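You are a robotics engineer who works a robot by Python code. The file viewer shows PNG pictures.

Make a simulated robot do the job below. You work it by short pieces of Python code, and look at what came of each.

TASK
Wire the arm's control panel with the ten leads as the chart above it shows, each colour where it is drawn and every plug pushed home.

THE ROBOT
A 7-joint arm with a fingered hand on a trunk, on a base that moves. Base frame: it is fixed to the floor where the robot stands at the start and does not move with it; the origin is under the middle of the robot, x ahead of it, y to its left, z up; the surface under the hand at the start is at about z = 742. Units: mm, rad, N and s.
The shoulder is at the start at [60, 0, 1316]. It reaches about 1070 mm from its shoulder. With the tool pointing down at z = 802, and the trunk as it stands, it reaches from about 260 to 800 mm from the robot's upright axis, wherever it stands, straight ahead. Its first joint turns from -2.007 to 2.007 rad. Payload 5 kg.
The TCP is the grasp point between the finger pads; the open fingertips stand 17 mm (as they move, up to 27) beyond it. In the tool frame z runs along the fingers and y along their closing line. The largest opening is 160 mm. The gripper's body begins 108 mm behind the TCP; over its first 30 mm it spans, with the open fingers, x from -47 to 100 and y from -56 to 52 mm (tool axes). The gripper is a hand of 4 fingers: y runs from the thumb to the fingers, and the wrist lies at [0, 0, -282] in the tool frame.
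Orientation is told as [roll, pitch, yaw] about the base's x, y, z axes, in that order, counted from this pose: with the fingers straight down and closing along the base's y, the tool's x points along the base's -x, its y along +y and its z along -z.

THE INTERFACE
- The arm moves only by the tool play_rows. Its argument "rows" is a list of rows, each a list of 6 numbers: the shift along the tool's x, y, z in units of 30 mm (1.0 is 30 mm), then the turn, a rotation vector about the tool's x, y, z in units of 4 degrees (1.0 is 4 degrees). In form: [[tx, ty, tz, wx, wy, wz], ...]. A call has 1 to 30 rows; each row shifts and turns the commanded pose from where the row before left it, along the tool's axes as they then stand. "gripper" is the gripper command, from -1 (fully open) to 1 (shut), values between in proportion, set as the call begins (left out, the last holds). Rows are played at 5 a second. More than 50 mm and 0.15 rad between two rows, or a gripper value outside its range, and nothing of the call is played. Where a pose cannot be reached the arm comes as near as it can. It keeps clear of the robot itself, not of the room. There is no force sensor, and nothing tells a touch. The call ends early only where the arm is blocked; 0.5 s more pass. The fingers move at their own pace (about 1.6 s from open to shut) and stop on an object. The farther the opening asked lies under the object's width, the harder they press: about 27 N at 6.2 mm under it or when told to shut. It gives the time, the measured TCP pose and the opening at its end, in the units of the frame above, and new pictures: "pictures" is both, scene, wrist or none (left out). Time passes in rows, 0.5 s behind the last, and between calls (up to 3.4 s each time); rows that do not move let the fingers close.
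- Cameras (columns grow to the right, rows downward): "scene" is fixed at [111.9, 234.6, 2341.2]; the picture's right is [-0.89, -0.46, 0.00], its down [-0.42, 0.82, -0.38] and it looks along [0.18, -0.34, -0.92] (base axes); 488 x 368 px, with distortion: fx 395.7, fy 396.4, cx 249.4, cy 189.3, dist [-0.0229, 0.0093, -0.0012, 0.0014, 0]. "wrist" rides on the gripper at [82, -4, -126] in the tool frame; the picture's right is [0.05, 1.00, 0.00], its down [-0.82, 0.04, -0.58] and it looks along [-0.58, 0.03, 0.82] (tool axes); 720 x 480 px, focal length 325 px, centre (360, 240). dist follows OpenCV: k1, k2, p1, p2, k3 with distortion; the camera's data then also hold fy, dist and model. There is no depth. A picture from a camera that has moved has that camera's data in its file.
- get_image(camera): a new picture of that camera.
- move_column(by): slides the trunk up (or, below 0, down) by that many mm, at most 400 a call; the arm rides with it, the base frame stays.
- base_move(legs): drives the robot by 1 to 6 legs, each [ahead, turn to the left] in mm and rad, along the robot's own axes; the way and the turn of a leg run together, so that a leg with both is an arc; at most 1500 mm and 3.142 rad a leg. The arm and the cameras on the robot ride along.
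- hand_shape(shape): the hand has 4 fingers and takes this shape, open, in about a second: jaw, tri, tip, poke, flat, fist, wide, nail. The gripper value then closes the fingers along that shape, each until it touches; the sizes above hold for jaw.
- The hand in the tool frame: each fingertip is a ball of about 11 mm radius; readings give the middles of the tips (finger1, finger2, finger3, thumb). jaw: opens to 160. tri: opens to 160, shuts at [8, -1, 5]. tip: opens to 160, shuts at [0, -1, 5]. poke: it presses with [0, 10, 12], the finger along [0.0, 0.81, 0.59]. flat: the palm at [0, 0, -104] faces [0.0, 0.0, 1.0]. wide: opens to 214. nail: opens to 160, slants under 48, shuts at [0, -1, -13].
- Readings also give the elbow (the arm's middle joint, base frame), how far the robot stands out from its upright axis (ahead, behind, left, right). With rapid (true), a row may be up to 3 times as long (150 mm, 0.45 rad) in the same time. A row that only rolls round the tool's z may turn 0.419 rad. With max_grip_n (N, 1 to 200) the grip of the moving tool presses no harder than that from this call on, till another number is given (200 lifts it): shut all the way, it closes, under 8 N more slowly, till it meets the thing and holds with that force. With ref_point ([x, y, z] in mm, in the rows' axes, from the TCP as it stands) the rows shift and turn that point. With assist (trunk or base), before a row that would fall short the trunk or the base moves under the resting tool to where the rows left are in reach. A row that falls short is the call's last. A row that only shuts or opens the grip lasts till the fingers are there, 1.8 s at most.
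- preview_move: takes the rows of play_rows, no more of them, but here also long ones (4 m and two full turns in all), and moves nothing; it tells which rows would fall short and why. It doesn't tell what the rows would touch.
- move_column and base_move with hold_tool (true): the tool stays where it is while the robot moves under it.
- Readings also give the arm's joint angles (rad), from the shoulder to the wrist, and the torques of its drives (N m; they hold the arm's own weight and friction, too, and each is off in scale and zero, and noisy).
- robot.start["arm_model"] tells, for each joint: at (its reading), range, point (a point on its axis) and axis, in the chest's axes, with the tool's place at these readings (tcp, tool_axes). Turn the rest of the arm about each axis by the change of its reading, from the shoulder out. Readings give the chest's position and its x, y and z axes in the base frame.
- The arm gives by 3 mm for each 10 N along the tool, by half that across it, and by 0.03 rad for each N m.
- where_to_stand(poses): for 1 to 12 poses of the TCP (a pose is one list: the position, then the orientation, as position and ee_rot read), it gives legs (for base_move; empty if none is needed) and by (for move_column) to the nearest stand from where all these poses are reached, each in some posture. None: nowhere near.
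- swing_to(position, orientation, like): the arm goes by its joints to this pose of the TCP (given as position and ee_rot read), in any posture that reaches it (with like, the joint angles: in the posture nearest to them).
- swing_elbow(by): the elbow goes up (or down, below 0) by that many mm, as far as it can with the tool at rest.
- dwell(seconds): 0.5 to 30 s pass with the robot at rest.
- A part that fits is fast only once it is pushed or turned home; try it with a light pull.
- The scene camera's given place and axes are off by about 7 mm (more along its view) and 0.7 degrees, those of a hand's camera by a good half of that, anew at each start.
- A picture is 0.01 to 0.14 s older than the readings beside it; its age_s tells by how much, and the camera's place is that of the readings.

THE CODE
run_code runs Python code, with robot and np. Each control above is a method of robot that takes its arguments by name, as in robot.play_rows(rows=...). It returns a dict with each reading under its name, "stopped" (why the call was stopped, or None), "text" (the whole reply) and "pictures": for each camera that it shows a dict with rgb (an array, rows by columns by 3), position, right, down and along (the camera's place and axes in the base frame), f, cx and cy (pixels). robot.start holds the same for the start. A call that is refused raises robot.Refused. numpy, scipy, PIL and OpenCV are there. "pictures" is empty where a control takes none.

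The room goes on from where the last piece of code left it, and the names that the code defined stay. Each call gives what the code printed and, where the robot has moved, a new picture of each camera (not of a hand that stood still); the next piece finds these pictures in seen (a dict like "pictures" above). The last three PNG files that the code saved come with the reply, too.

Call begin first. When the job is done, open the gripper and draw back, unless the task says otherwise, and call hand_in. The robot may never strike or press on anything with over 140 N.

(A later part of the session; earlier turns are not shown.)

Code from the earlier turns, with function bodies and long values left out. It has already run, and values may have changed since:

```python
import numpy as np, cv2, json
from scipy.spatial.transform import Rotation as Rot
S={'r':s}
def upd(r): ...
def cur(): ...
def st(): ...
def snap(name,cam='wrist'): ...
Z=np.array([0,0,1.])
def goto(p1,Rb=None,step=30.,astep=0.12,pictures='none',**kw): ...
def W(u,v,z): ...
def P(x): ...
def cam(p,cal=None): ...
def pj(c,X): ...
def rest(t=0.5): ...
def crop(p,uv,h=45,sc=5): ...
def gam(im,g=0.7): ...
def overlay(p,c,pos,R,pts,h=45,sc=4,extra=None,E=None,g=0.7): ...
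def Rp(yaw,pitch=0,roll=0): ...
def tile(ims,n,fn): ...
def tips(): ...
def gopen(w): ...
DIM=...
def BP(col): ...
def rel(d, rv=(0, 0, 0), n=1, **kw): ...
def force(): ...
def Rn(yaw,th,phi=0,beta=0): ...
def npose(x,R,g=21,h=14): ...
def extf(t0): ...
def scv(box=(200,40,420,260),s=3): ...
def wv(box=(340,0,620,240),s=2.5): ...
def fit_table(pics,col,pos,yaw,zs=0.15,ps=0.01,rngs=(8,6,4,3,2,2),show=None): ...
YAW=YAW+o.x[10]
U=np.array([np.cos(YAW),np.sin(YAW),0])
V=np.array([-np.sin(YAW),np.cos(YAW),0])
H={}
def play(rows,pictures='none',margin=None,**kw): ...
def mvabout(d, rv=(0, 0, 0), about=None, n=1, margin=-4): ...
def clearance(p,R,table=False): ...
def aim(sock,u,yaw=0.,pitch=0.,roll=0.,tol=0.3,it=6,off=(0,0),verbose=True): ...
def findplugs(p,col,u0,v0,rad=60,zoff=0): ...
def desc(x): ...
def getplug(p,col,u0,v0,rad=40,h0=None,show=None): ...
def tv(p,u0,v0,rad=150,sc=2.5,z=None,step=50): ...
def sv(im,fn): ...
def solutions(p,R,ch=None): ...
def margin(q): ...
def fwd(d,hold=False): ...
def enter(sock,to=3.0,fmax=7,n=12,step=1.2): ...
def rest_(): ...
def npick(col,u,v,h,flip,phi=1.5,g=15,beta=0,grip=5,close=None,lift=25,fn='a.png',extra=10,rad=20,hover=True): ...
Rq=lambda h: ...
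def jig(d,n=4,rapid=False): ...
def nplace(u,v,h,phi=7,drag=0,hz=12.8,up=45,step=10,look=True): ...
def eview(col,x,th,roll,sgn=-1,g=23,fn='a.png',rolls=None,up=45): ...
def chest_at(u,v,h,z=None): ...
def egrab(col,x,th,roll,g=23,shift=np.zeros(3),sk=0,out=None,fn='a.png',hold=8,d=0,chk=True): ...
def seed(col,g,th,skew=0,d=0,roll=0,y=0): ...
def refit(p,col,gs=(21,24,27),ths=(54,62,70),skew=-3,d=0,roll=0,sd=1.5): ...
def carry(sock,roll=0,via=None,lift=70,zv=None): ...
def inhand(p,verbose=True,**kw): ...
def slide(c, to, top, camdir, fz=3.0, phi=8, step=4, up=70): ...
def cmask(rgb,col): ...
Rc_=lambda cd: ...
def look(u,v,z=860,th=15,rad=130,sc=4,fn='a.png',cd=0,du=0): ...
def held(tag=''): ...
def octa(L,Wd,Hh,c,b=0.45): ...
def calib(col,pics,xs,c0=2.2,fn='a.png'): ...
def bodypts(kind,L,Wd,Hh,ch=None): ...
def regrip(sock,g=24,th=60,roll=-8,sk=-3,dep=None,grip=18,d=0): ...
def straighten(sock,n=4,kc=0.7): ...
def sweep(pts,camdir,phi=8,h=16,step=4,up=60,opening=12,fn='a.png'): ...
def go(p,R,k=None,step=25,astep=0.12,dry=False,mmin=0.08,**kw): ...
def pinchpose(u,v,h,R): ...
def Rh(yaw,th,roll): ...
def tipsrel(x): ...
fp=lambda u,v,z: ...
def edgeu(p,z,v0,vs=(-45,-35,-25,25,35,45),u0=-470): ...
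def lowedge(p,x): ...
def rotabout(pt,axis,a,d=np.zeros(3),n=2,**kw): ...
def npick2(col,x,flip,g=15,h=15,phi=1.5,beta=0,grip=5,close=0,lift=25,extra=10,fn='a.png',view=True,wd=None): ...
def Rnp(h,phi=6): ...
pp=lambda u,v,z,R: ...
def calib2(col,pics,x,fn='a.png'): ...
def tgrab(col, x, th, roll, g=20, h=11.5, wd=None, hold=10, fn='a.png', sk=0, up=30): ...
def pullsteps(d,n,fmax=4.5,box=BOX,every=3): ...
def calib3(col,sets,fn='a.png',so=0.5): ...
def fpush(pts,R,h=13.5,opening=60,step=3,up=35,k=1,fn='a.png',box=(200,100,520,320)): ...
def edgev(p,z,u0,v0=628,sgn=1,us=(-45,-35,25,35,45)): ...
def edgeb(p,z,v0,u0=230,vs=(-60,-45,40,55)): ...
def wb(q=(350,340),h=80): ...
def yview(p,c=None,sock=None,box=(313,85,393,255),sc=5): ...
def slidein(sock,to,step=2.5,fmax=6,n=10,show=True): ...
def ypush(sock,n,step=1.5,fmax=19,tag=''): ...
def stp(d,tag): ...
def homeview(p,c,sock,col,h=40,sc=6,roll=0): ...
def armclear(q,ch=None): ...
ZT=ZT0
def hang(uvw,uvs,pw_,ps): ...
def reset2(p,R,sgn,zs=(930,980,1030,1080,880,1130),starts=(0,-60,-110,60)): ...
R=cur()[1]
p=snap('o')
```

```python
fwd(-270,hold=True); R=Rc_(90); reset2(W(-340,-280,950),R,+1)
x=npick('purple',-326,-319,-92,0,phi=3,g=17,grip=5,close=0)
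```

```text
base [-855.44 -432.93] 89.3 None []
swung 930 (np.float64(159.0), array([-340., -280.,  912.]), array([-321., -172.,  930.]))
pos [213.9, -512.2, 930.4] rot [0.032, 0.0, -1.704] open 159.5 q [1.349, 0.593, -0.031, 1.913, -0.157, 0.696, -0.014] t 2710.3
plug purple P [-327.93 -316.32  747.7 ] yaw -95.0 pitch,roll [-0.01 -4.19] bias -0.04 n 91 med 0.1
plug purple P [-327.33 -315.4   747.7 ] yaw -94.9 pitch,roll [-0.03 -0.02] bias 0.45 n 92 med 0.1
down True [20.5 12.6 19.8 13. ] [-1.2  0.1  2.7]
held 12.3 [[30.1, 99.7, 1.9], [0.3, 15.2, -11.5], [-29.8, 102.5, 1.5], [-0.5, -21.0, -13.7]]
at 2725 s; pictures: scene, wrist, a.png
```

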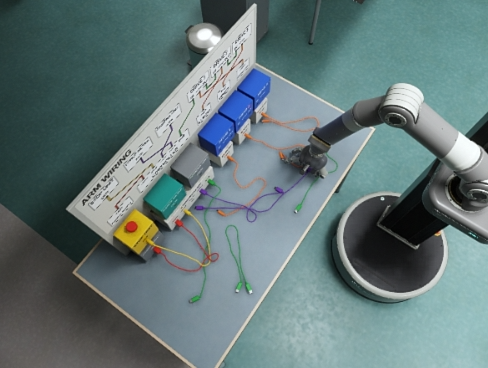

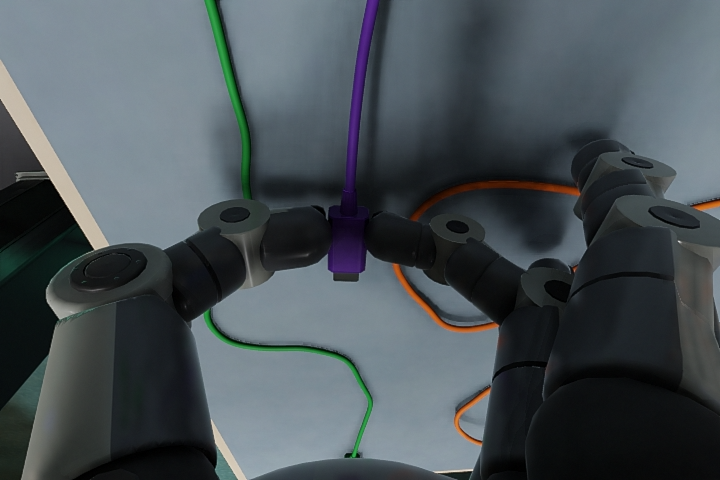

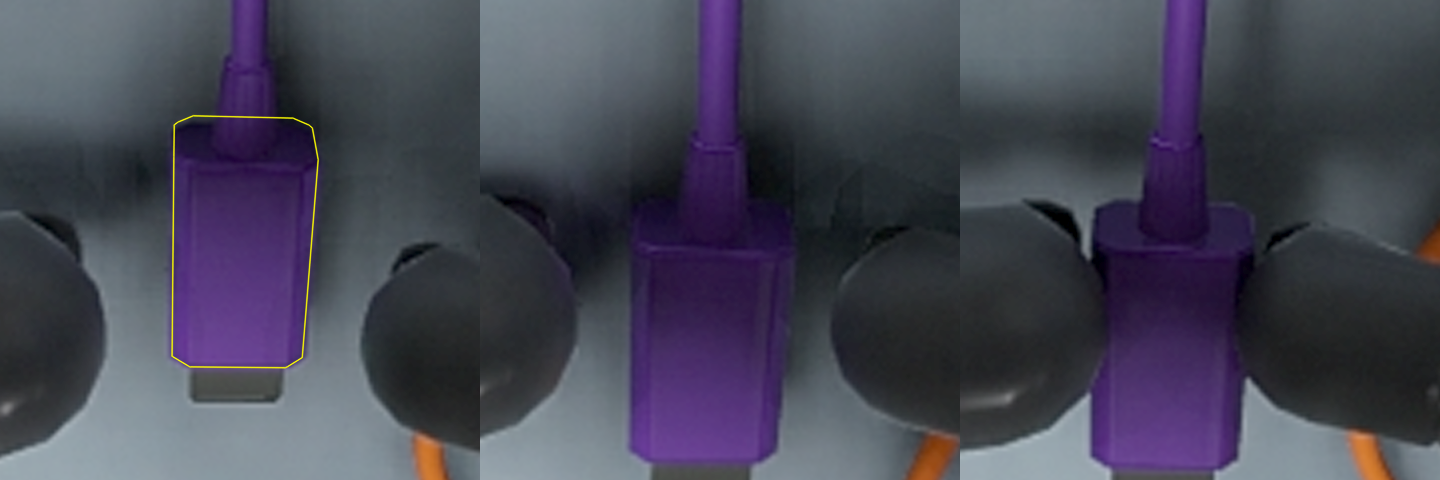

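```python
ims=[]; BX=(175,130,330,260)
def shot(): return np.vstack([cv2.resize(scv(BX,4),(480,402)),cv2.resize(wv((0,0,720,480),1),(480,320))])
R=Rnp(-92,3); goto(W(-300,-230,900),R,12); held(); upd(robot.move_column(by=120))
for (u,v,z,h) in [(-240,-60,1130,-110),(-240,-20,1230,-130),(-260,-40,1330,-130)]:
    R=Rnp(h,3); go(W(u,v,z),R,step=10,astep=0.08); held(); ims.append(shot())
tile(ims,3,'a.png'); st()
```

```text
opening 12.3 z 901
 opening 12.3 z 1132
 opening 12.2 z 1230
 opening 0.0 z 1331
pos [326.2, -287.9, 1331.0] rot [0.054, 0.004, -2.404] open 0.0 q [0.885, 0.719, -0.3, 0.929, -0.414, 1.801, 0.576] t 2741.4
at 2741 s; pictures: scene, wrist, a.png
```

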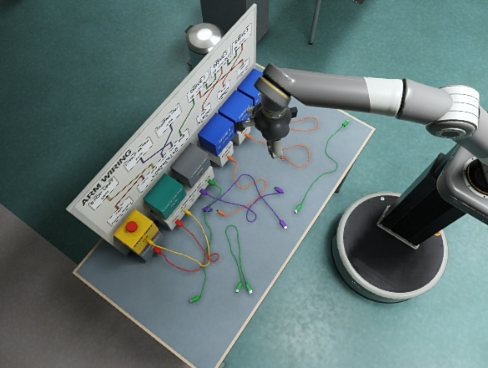

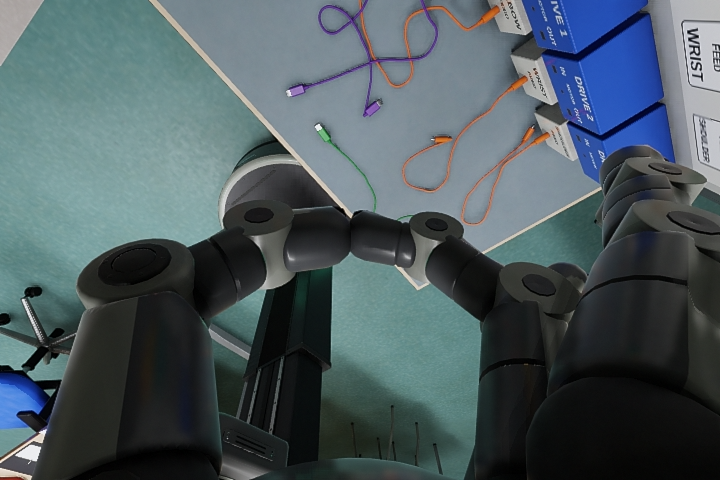

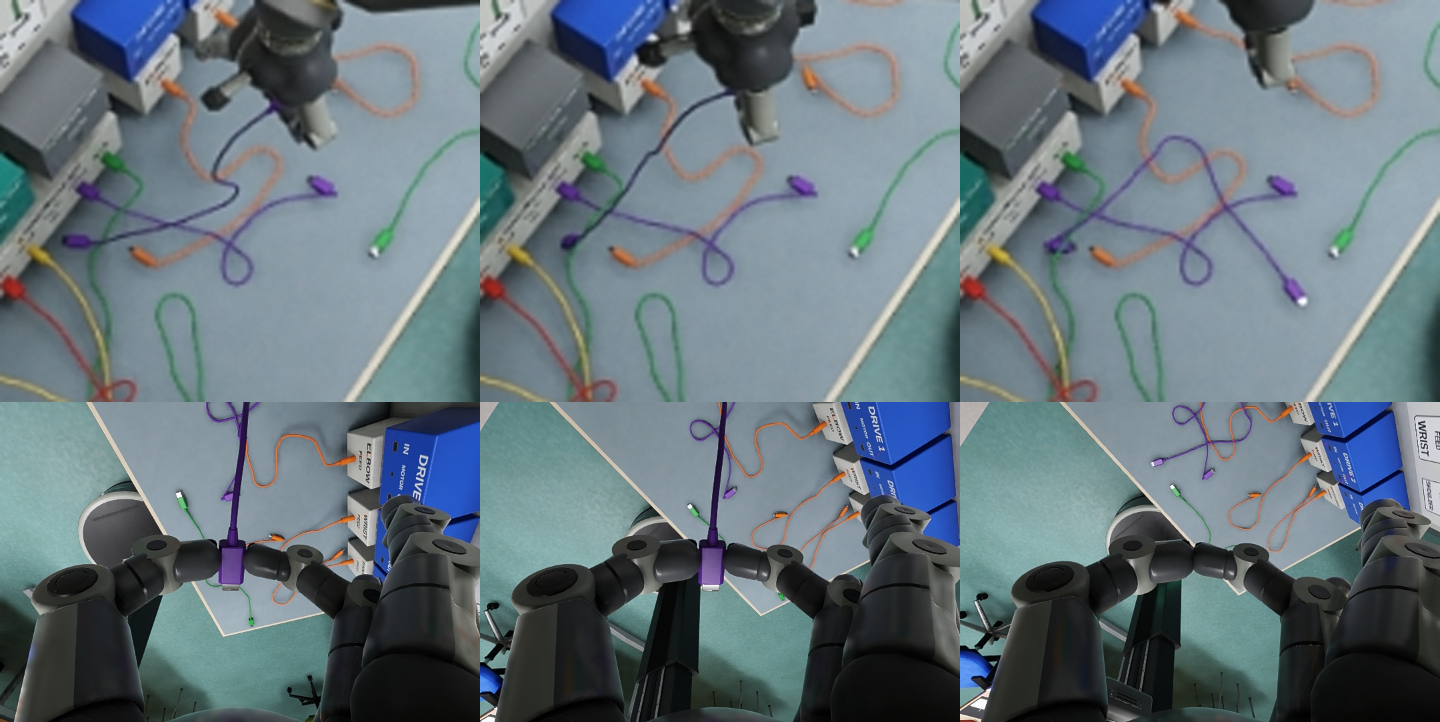

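```python
upd(robot.move_column(by=-150)); go(W(-300,0,1050),Rc_(60),gripper=-1)
fwd(250,hold=True)
p=look(-70,80,900,th=25,cd=10,rad=100,sc=4.5,fn='a.png'); st()
sv(gam(crop(p,pj(cam(p),W(-55,100,755)),70,6)),'b.png')
p2=look(-260,-20,900,th=15,cd=10,rad=190,sc=2.5,fn='c.png')
```

```text
base [-854.77 -186.01] 89.1 None []
pos [529.5, -186.8, 899.0] rot [-0.007, 0.437, -3.1] open 160.1 q [1.047, 1.045, -0.415, 1.187, 0.374, 0.654, 1.19] t 2754.6
at 2757 s; pictures: scene, wrist, a.png, b.png, c.png
```

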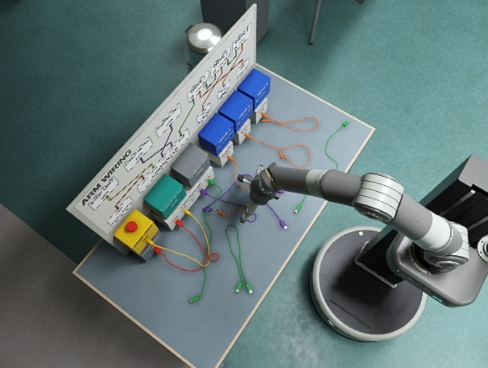

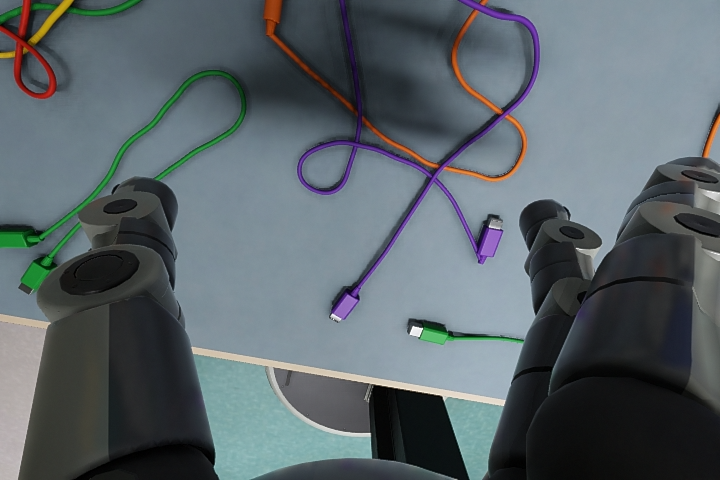

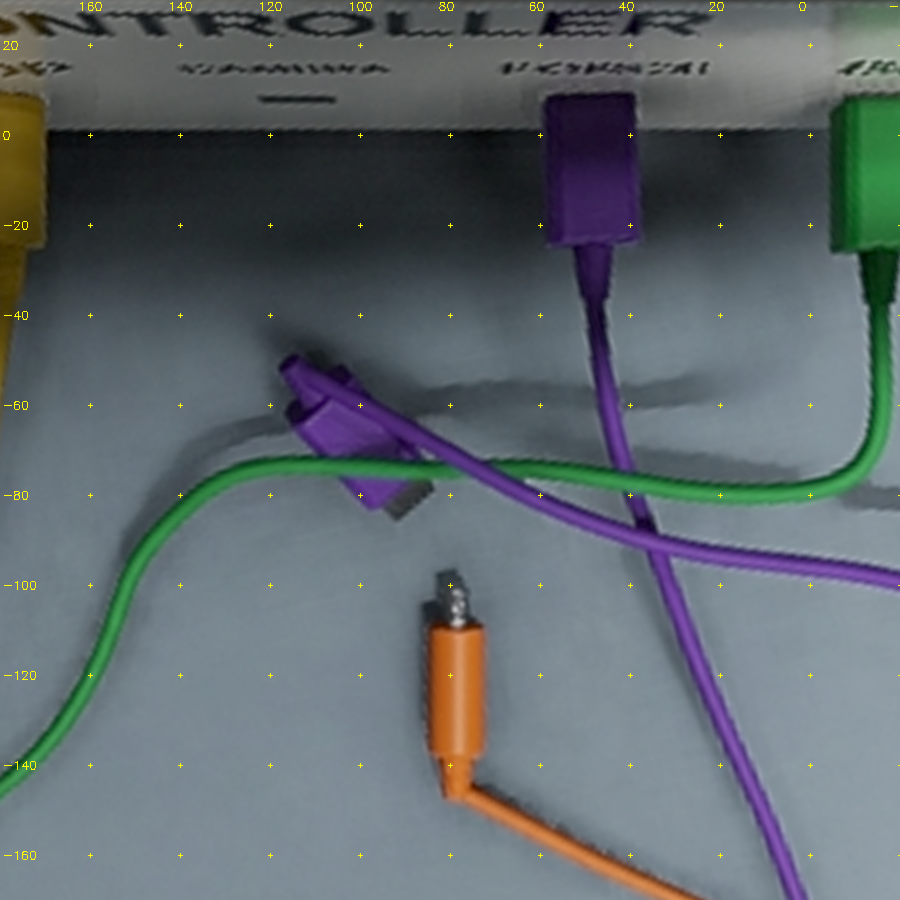

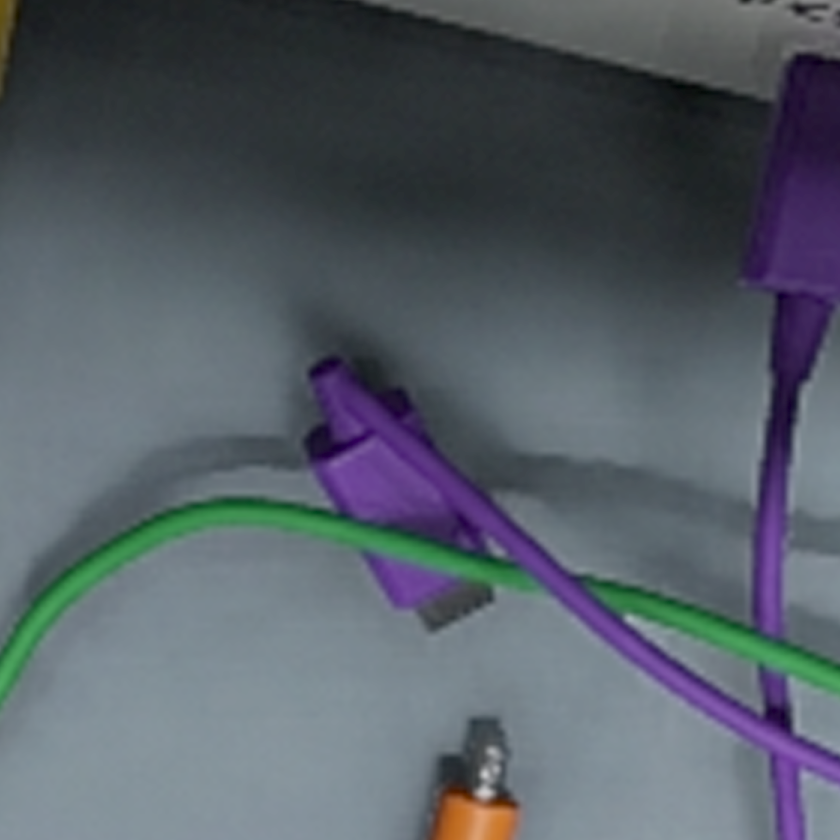

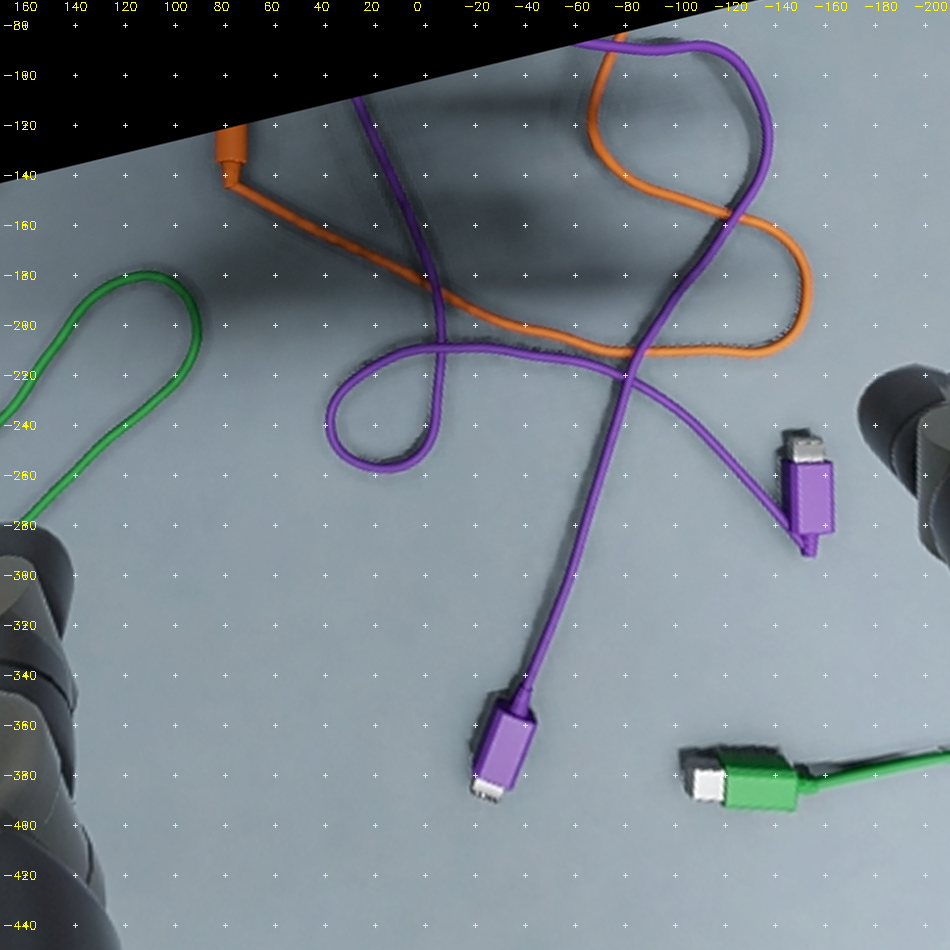

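```python
def npick3(col,u,v,h,flip,phi=3,g=17,hh=16,grip=5,close=0,lift=25,fn='a.png',extra=9,rad=20,beta=0):
    wd=DIM[col][2]; x=np.array([*W(u,v,ZT+DIM[col][3]/2),YAW+np.radians(h),0,0]); ims=[]
    Rf=lambda x:Rn(x[3]+np.pi*flip+np.radians(beta),0,np.radians(phi)); R=Rf(x)
    if S['r']['shape']!='nail': upd(robot.hand_shape(shape='nail'))
    play([[0]*6]*2,gripper=gopen(wd+extra),max_grip_n=grip)
    pv=npose(x,R,g,15)+Z*50
    go(pv+Z*40,R); goto(pv,R); rest(); p=snap('np'); x=getplug(p,col,u,v,rad,h); R=Rf(x)
    goto(npose(x,R,g,15)+Z*16,R,15); rest(); p=snap('np'); x=fit_table([p],col,x[:3],x[3],rngs=(4,3,2,2)); R=Rf(x)
    ims.append(overlay(p,cam(p),x[:3],Rp(*x[3:6]),BP(col),h=60))
    pg=npose(x,R,g,hh); goto(pg+Z*6,R,6); t0=force()[1]; goto(pg+Z*1.5,R,2)
    for i in range(4):
        if extf(t0)[2]>2.5 or tips()[[1,3],2].mean()-ZT<hh+0.5: break
        rel([0,0,-1])
    print('down',(tips()[:,2]-ZT).round(1),extf(t0).round(1)); ims.append(gam(crop(snap('np1'),(355,215),60,4)))
    up=[float(v) for v in cur()[1].T@Z*lift/5/30]+[0,0,0]
    r=play([[0]*6]*3+[up]*5,gripper=gopen(close))
    print('held',r['opening'],r['fingertips']); ims.append(gam(crop(snap('np2'),(355,215),60,4)))
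    tile(ims,3,fn); H['nail']=dict(flip=flip,phi=phi,beta=beta,col=col,g=g); return x
print([(desc(x),round(s,2)) for x,s in findplugs(p2,'purple',-370,-30,40)])
def tiltR(R,a): return Rot.from_rotvec(-V*np.radians(a)).as_matrix()@R
H['nail']=dict(flip=0,phi=3,beta=0,col='purple',g=17)
for z in (1100,1330):
  for a in (15,25):
    R=tiltR(Rnp(130,3),a); pt=W(-75,125,z); print(z,a,clearance(pt,R),[(s.round(2),round(margin(s),2)) for s in solutions(pt,R,chest_at(-855,10,89,1300))][:1])
x=npick3('purple',-386,-25,160,0)
```

```text
[('(-379.9,-26.5) h160.0', 1.22)]
1100 15 (np.float64(102.21509318015661), np.int64(15), np.int64(11)) [(array([ 1.47,  0.96,  0.  ,  1.  , -0.37,  1.12,  2.26]), np.float64(0.49))]
1100 25 (np.float64(112.27595696399536), np.int64(15), np.int64(11)) [(array([ 1.46,  0.84,  0.  ,  1.27, -0.31,  0.74,  2.43]), np.float64(0.5))]
1330 15 (np.float64(120.57452623082031), np.int64(15), np.int64(11)) [(array([ 1.47,  0.97,  0.  ,  0.4 , -0.66,  1.89,  1.93]), np.float64(0.36))]
1330 25 (np.float64(130.56059710243449), np.int64(16), np.int64(11)) [(array([ 1.46,  0.69,  0.  ,  0.94, -0.45,  1.32,  2.19]), np.float64(0.5))]
plug purple P [-378.2   -24.49  747.7 ] yaw 159.2 pitch,roll [-0.02 -0.01] bias 0.36 n 96 med 0.12
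plug purple P [-376.72  -24.97  747.7 ] yaw 158.6 pitch,roll [-0.04 -4.44] bias -0.01 n 104 med 0.15
down [22.5 15.3 20.  15.5] [ 0.1 -0.  -0.2]
held 8.6 [[29.9, 102.4, 2.0], [-0.2, 13.5, -12.3], [-29.9, 102.1, 0.7], [-0.5, -19.2, -13.5]]
at 2771 s; pictures: scene, wrist, a.png
```

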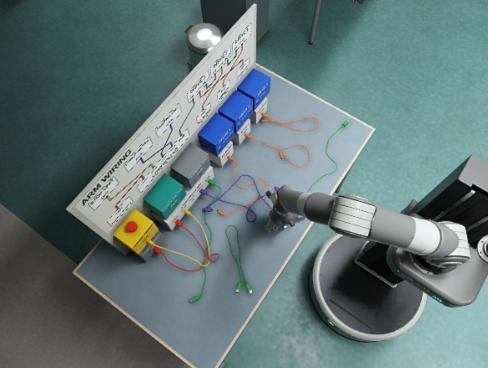

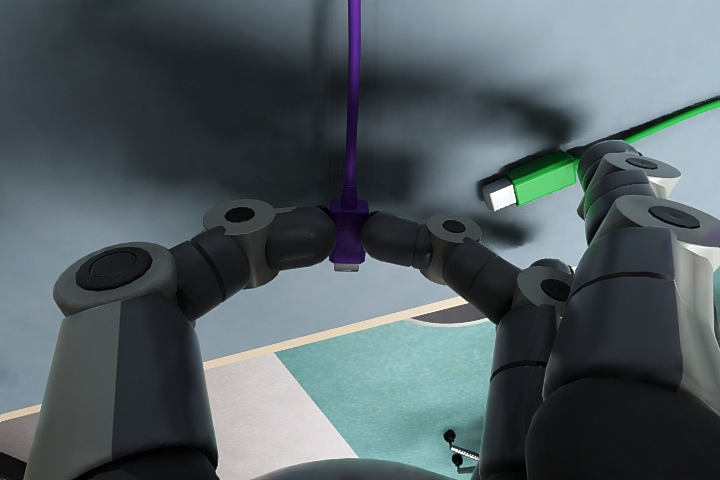

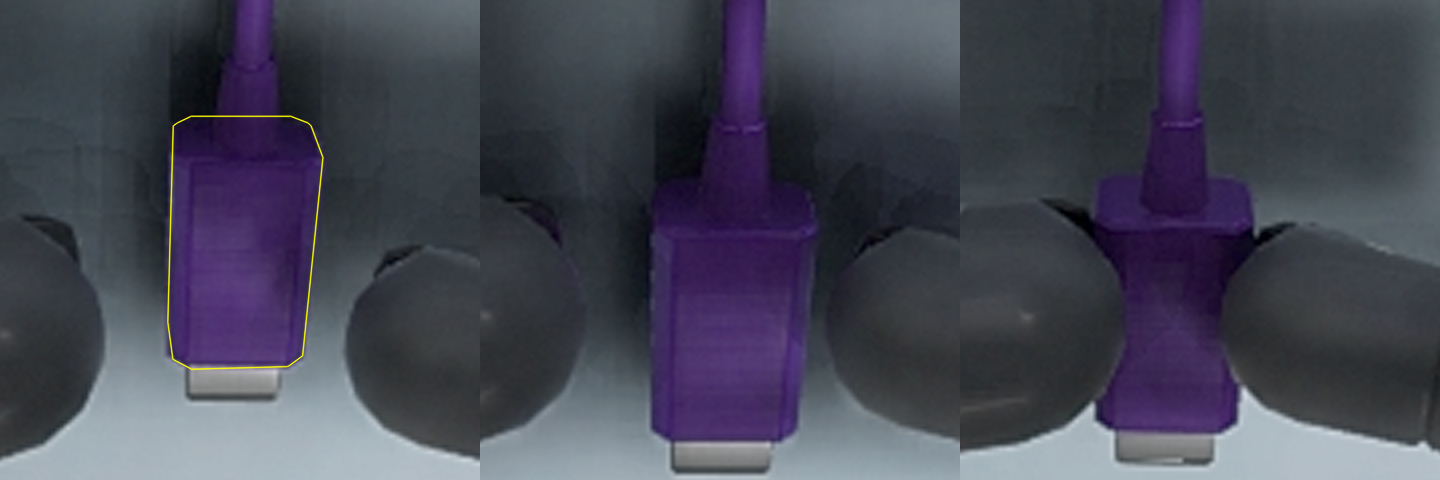

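```python
R=Rnp(150,3); go(W(-280,-20,950),R,step=12); held(); upd(robot.move_column(by=100)); fwd(195,hold=True); held()
R=tiltR(Rnp(130,3),20); go(W(-90,110,1100),R,step=12,astep=0.08); held(); ims=[]
def shot2(pt):
    p=snap('s2'); uv=pj(cam(p),pt); uv=np.clip(uv,[50,50],[670,430])
    return np.vstack([cv2.resize(scv((185,170,245,230),8),(480,480)),cv2.resize(gam(crop(p,uv,50,5)),(480,480))])
for z in (1160,1200,1230):
    goto(W(-65,130,z),R,8); held(); ims.append(shot2(W(-60,105,770)))
tile(ims,3,'a.png')
```

```text
opening 8.2 z 950
base [-848.6    15.43] 89.2 None []
 opening 8.2 z 1050
 opening 8.2 z 1099
 opening 8.2 z 1161
 opening 8.2 z 1199
 opening 8.2 z 1231
at 2790 s; pictures: scene, wrist, a.png
```

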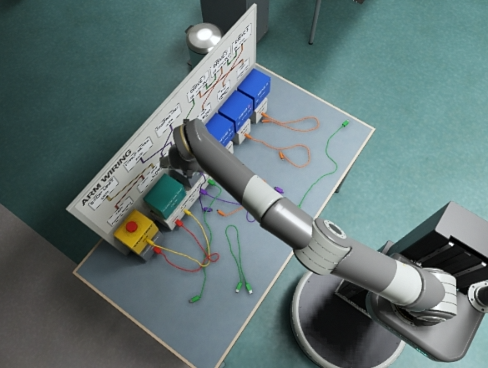

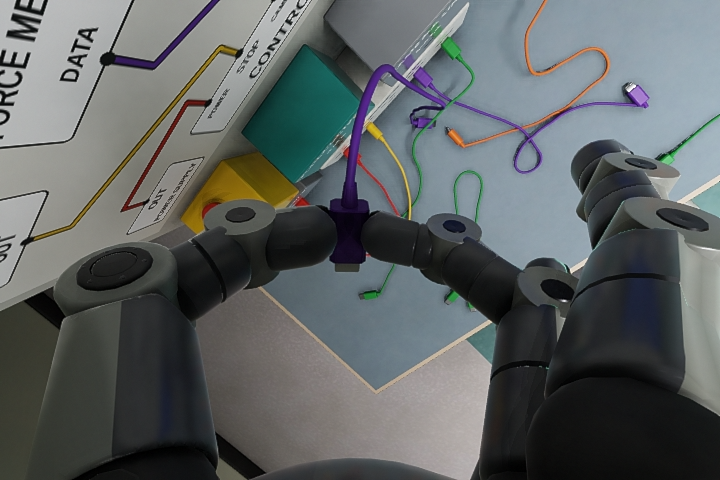

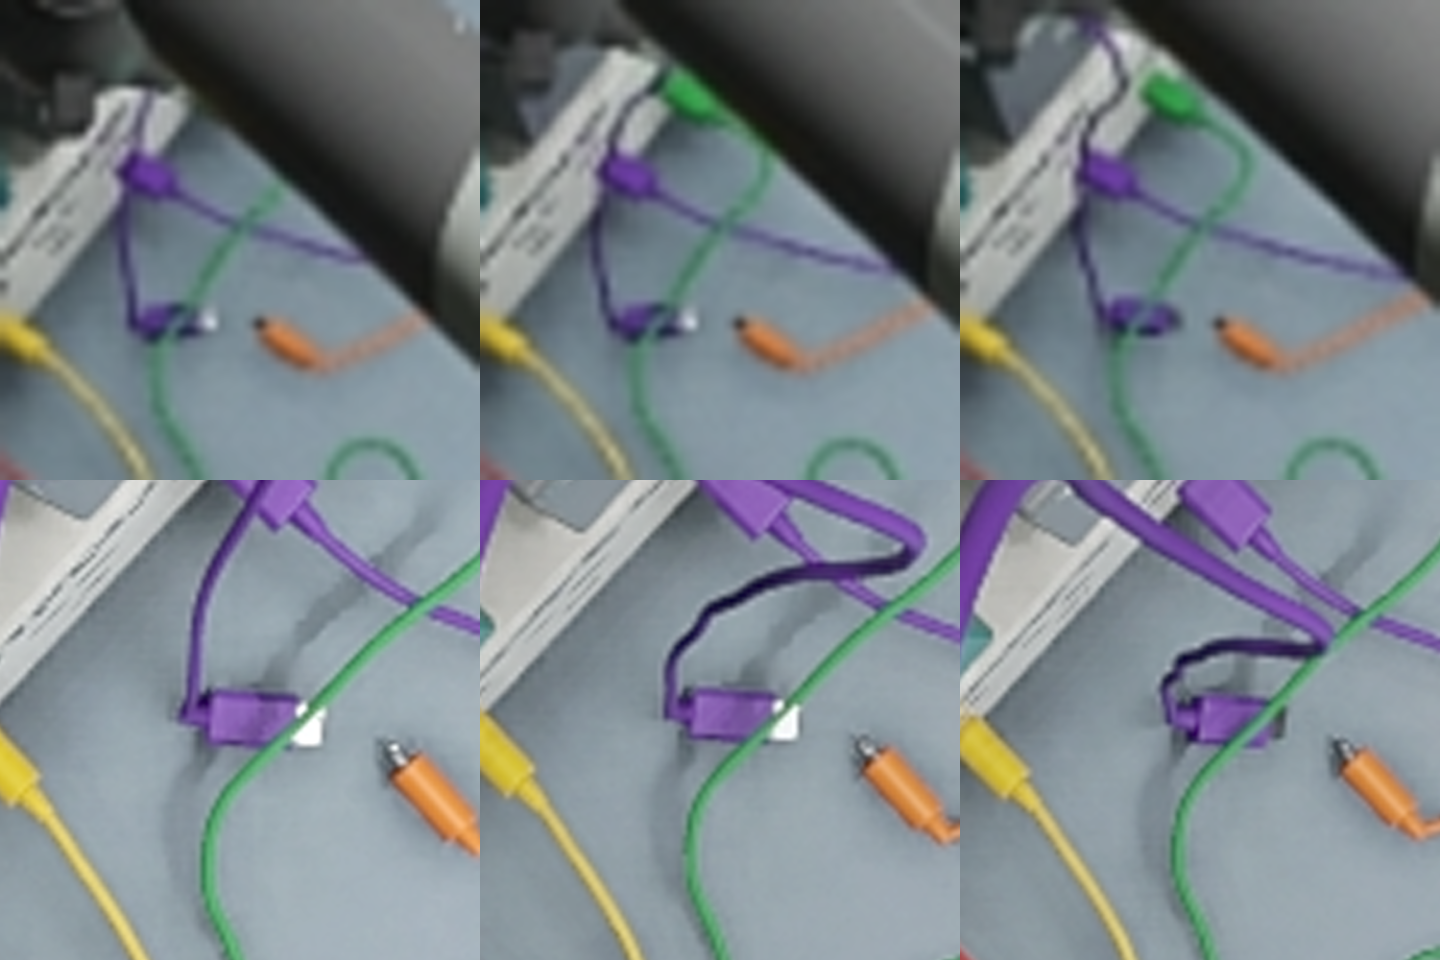

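```python
ims=[]
for z in (1255,1280,1305,1335):
    goto(W(-62,130,z),R,6); ims.append(shot2(W(-60,105,770)))
    if not held(): break
tile(ims,4,'a.png')
```

```text
opening 8.2 z 1256
 opening 8.2 z 1280
 opening 8.2 z 1304
 opening 8.2 z 1336
at 2797 s; pictures: scene, wrist, a.png
```

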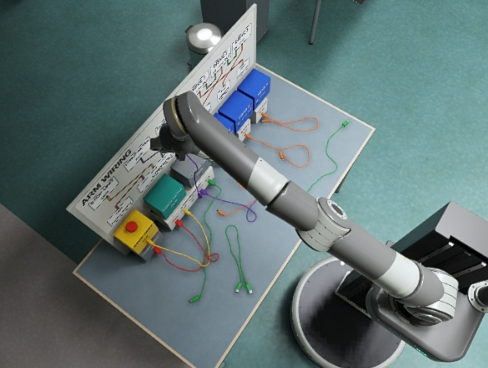

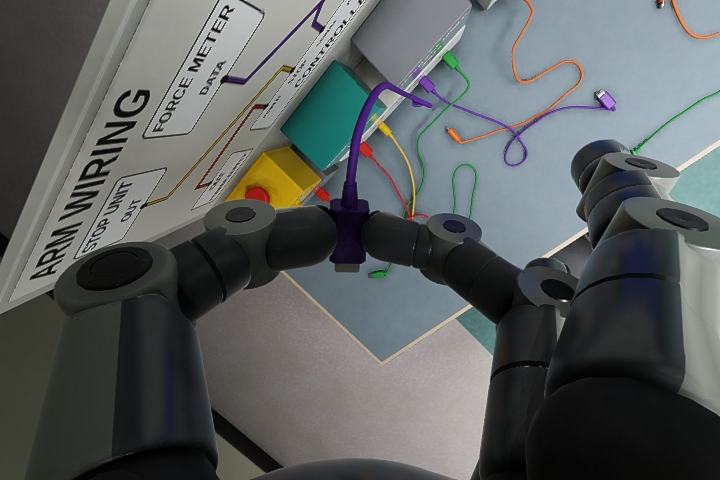

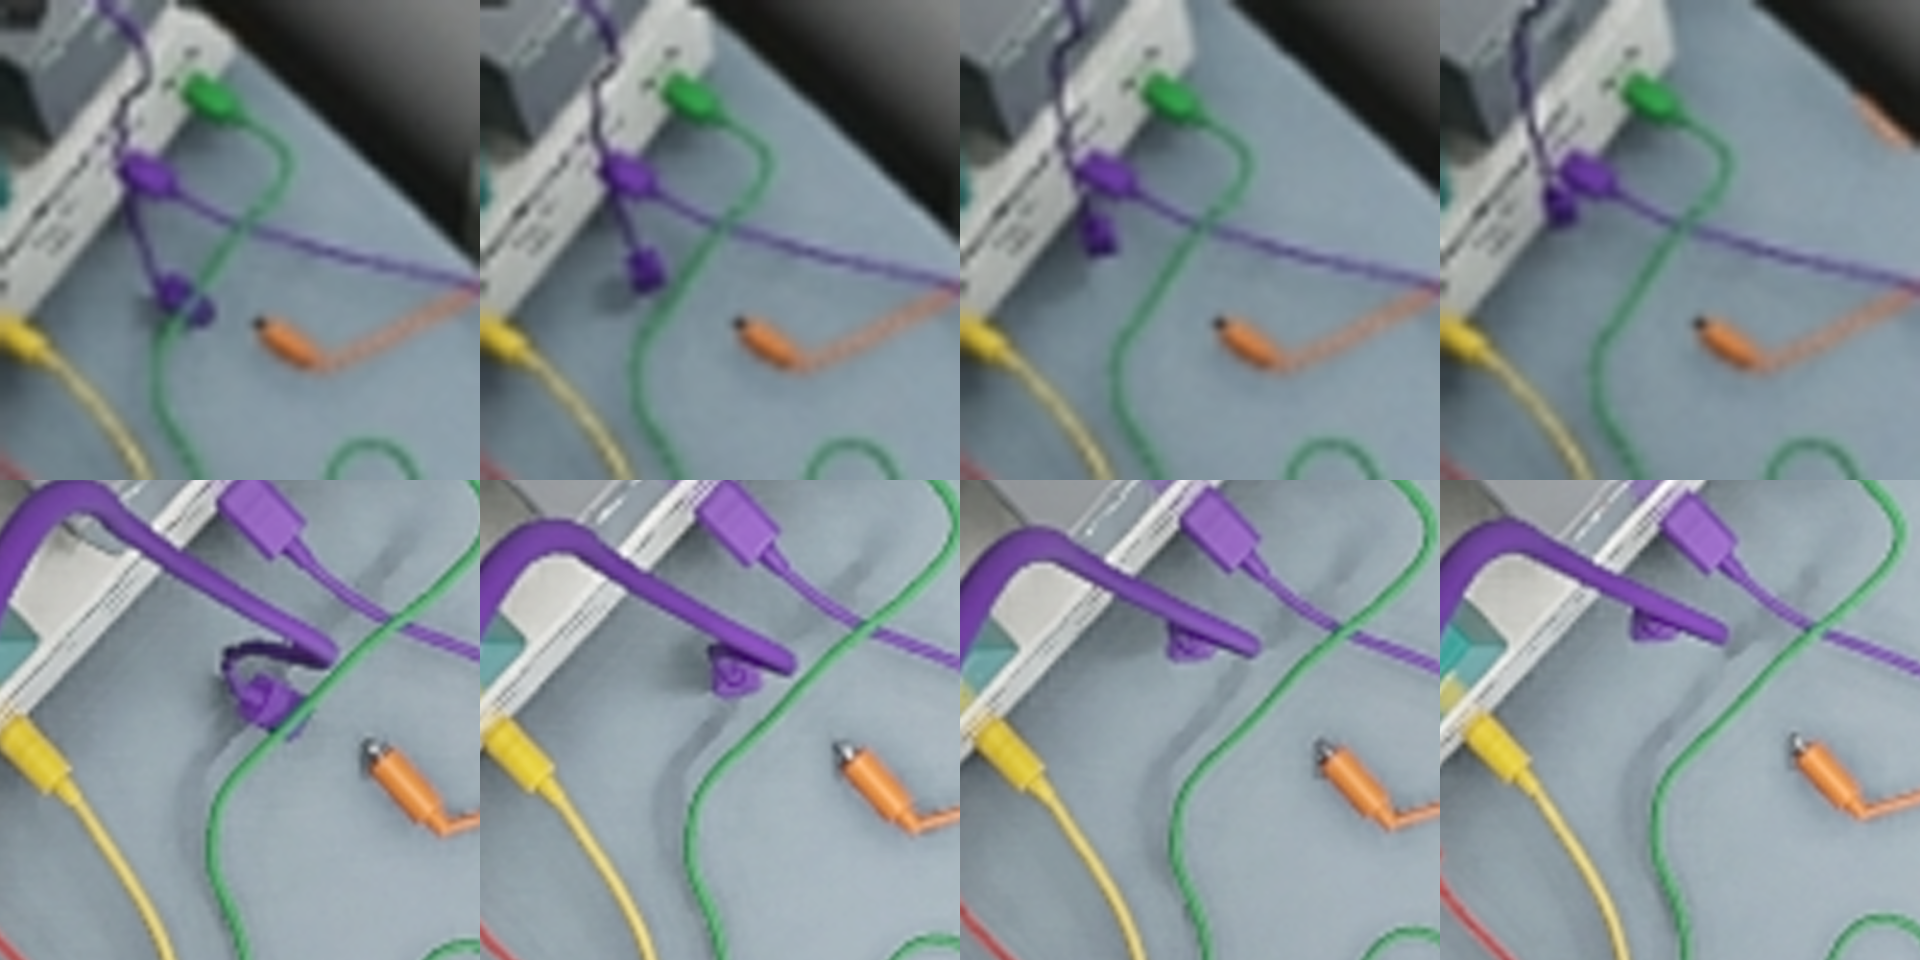

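```python
R=Rnp(130,3); go(W(-300,50,1336),R,step=10,astep=0.06); held(); fwd(-330,hold=True); held()
goto(W(-330,-150,1336),R,10); R=Rnp(90,5); go(W(-330,-150,1336),R,dry=True); go(W(-330,-150,1336),R,step=10,astep=0.1); held()
goto(W(-330,-250,1300),R,10); rest(); held(); st()
pw_=snap('hw'); ps=snap('hs','scene'); sv(np.hstack([cv2.resize(pw_['rgb'][0:300,220:480],None,fx=2.6,fy=2.6),cv2.resize(ps['rgb'][90:220,250:380],None,fx=6,fy=6,interpolation=cv2.INTER_CUBIC)]),'a.png')
```

```text
posture differs [ 0.91  0.48 -0.99  1.37 -0.23  1.84  1.54] {'q': array([ 1.38,  0.34, -0.27,  1.36, -0.5 ,  1.79,  1.8 ]), 'margin': np.float64(0.58), 'q6min': np.float64(1.72), 'err': np.float64(0.001)}
 opening 8.2 z 1334
base [-856.32 -317.85] 89.5 None []
 opening 7.3 z 1334
0 -40 {'q': array([ 1.08,  0.35, -0.39,  1.37, -0.45,  1.86,  2.65]), 'margin': np.float64(0.36), 'q6min': np.float64(1.83), 'err': np.float64(0.0)}
1 320 {'q': array([ 1.36,  0.33, -0.  ,  1.37, -0.57,  1.84, -3.54]), 'margin': np.float64(-0.53), 'q6min': np.float64(1.58), 'err': np.float64(0.001)}
posture differs [ 0.61  0.56 -1.17  1.36 -0.16  1.99  2.31] {'q': array([ 1.08,  0.35, -0.39,  1.37, -0.45,  1.86,  2.65]), 'margin': np.float64(0.36), 'q6min': np.float64(1.83), 'err': np.float64(0.0)}
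 opening 8.7 z 1336
 opening 8.4 z 1302
pos [227.6, -484.7, 1301.5] rot [0.085, 0.006, 1.435] open 8.4 q [0.737, 0.543, -1.171, 1.489, -0.113, 1.836, 2.204] t 2820.4
at 2821 s; pictures: scene, wrist, a.png
```

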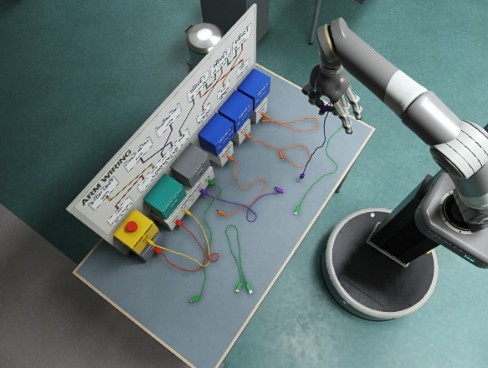

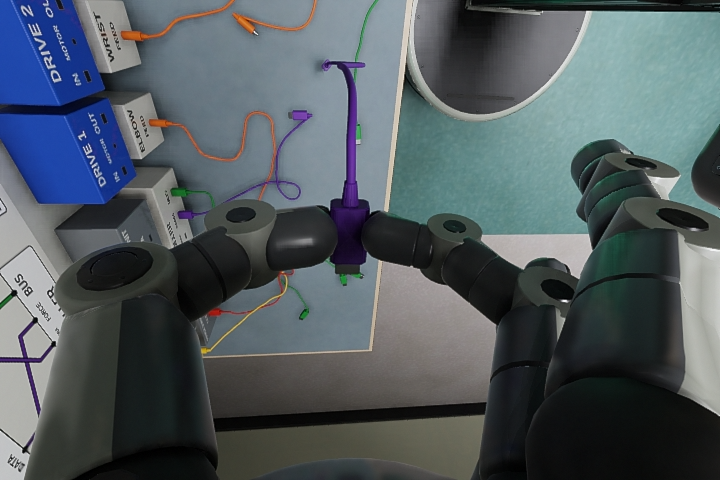

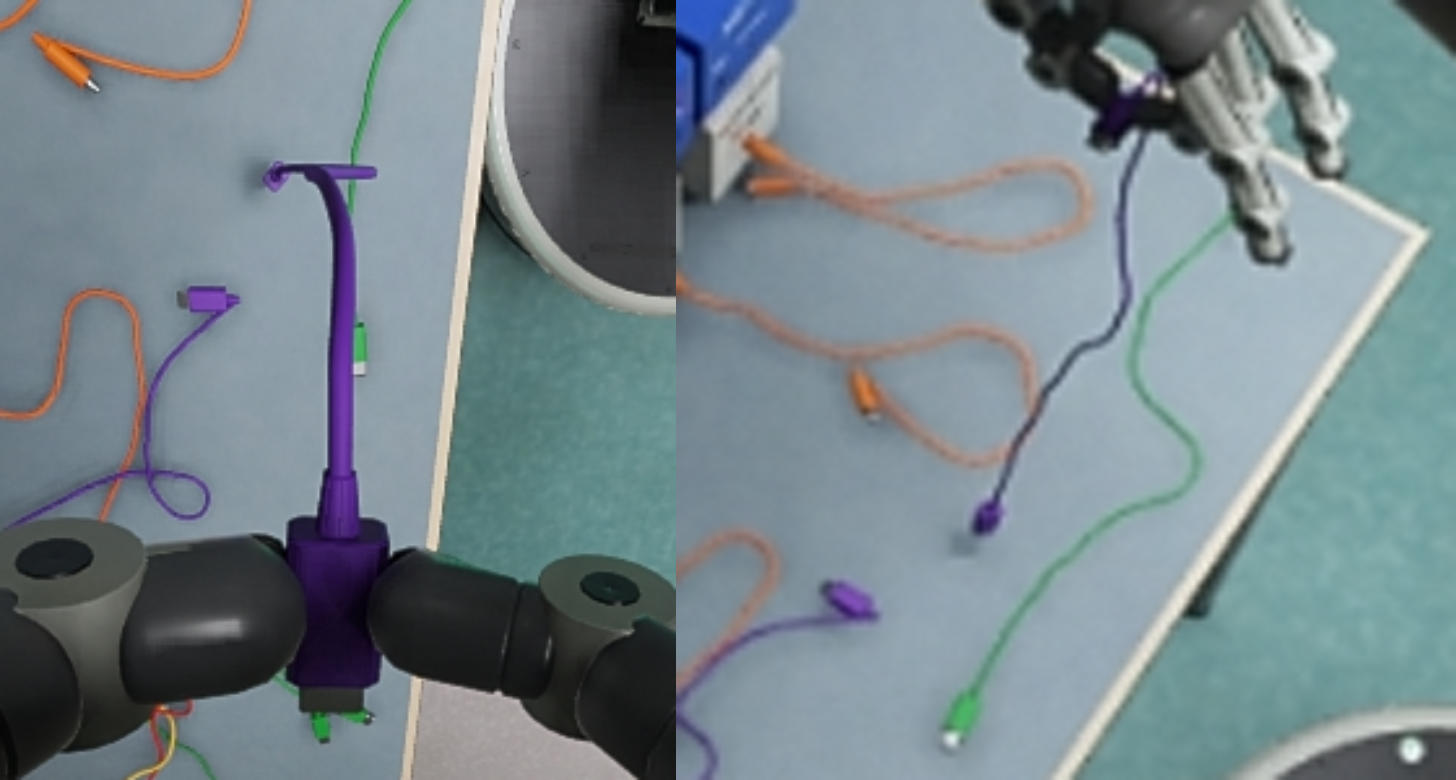

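```python
ims=[]; BX=(225,130,355,300)
def shot(): return np.vstack([cv2.resize(scv(BX,4),(480,627)),cv2.resize(wv((0,0,720,480),1),(480,320))])
goto(W(-348,-290,1275),R,10)
for (u,v,z) in [(-348,-170,1240),(-348,-60,1170)]:
    goto(W(u,v,z),R,10); held(); ims.append(shot())
fwd(280,hold=True); upd(robot.move_column(by=-90)); held(); print(P(cur()[0]))
for (u,v,z) in [(-360,80,980),(-410,150,840)]:
    go(W(u,v,z),R,step=10); held(); ims.append(shot())
tile(ims,4,'a.png'); st()
```

```text
opening 9.0 z 1240
 opening 8.6 z 1168
base [-850.43  -34.84] 89.1 None []
 opening 8.6 z 1080
[-346.18  -57.8  1080.3 ]
 opening 8.6 z 979
 opening 8.5 z 842
pos [201.1, -78.4, 841.8] rot [0.092, -0.005, 1.438] open 8.5 q [0.581, 0.942, -0.873, 2.011, 0.78, 0.986, 2.325] t 2848.1
at 2848 s; pictures: scene, wrist, a.png
```

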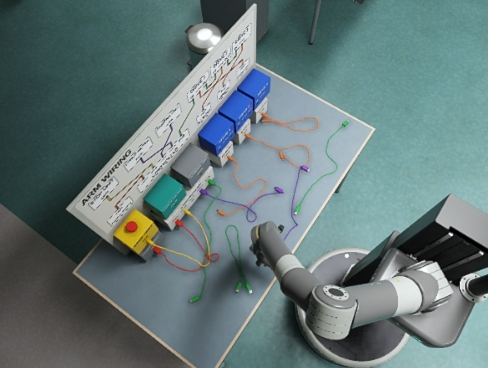

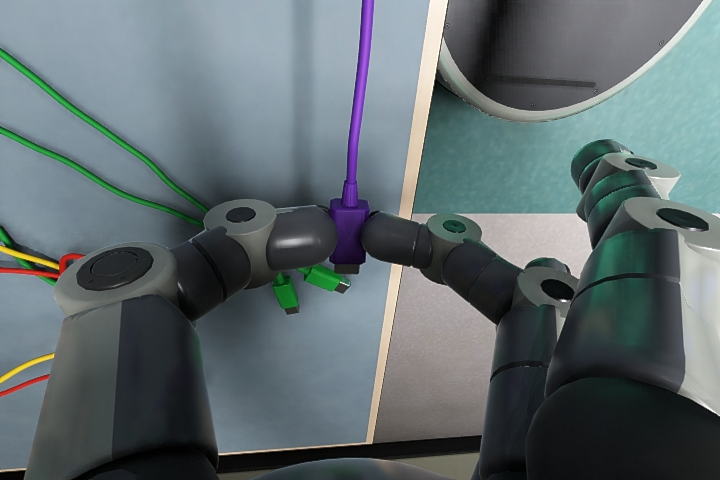

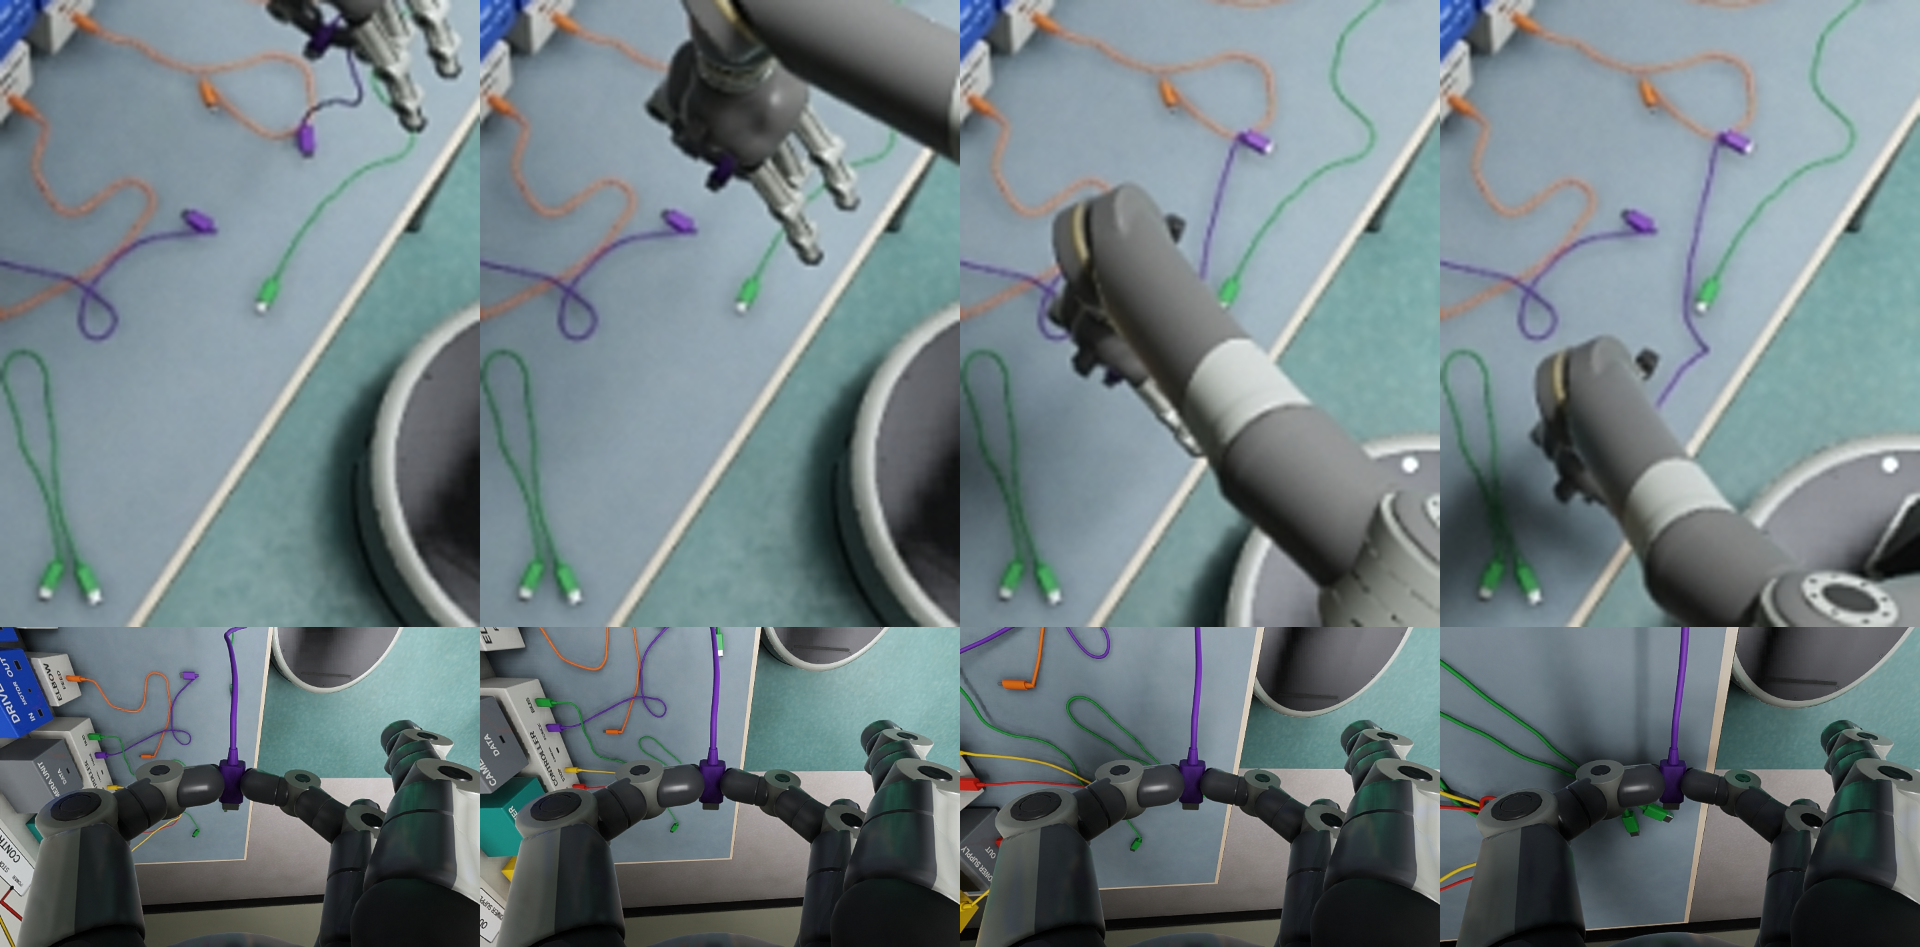

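```python
R=Rnp(88,3); go(pp(-450,205,40,R),R,step=10); held(); goto(pp(-459,200,24,R),R,6); held(); rest()
sv(np.hstack([cv2.resize(scv(BX,4),(551,720)),wv((0,0,720,480),1.5)]),'a.png'); st()
```

```text
opening 8.5 z 768
 opening 8.5 z 753
pos [158.7, -22.7, 752.7] rot [0.052, 0.0, 1.404] open 8.5 q [0.506, 1.059, -0.716, 2.07, 1.121, 0.775, 2.337] t 2852.1
at 2852 s; pictures: scene, wrist, a.png
```

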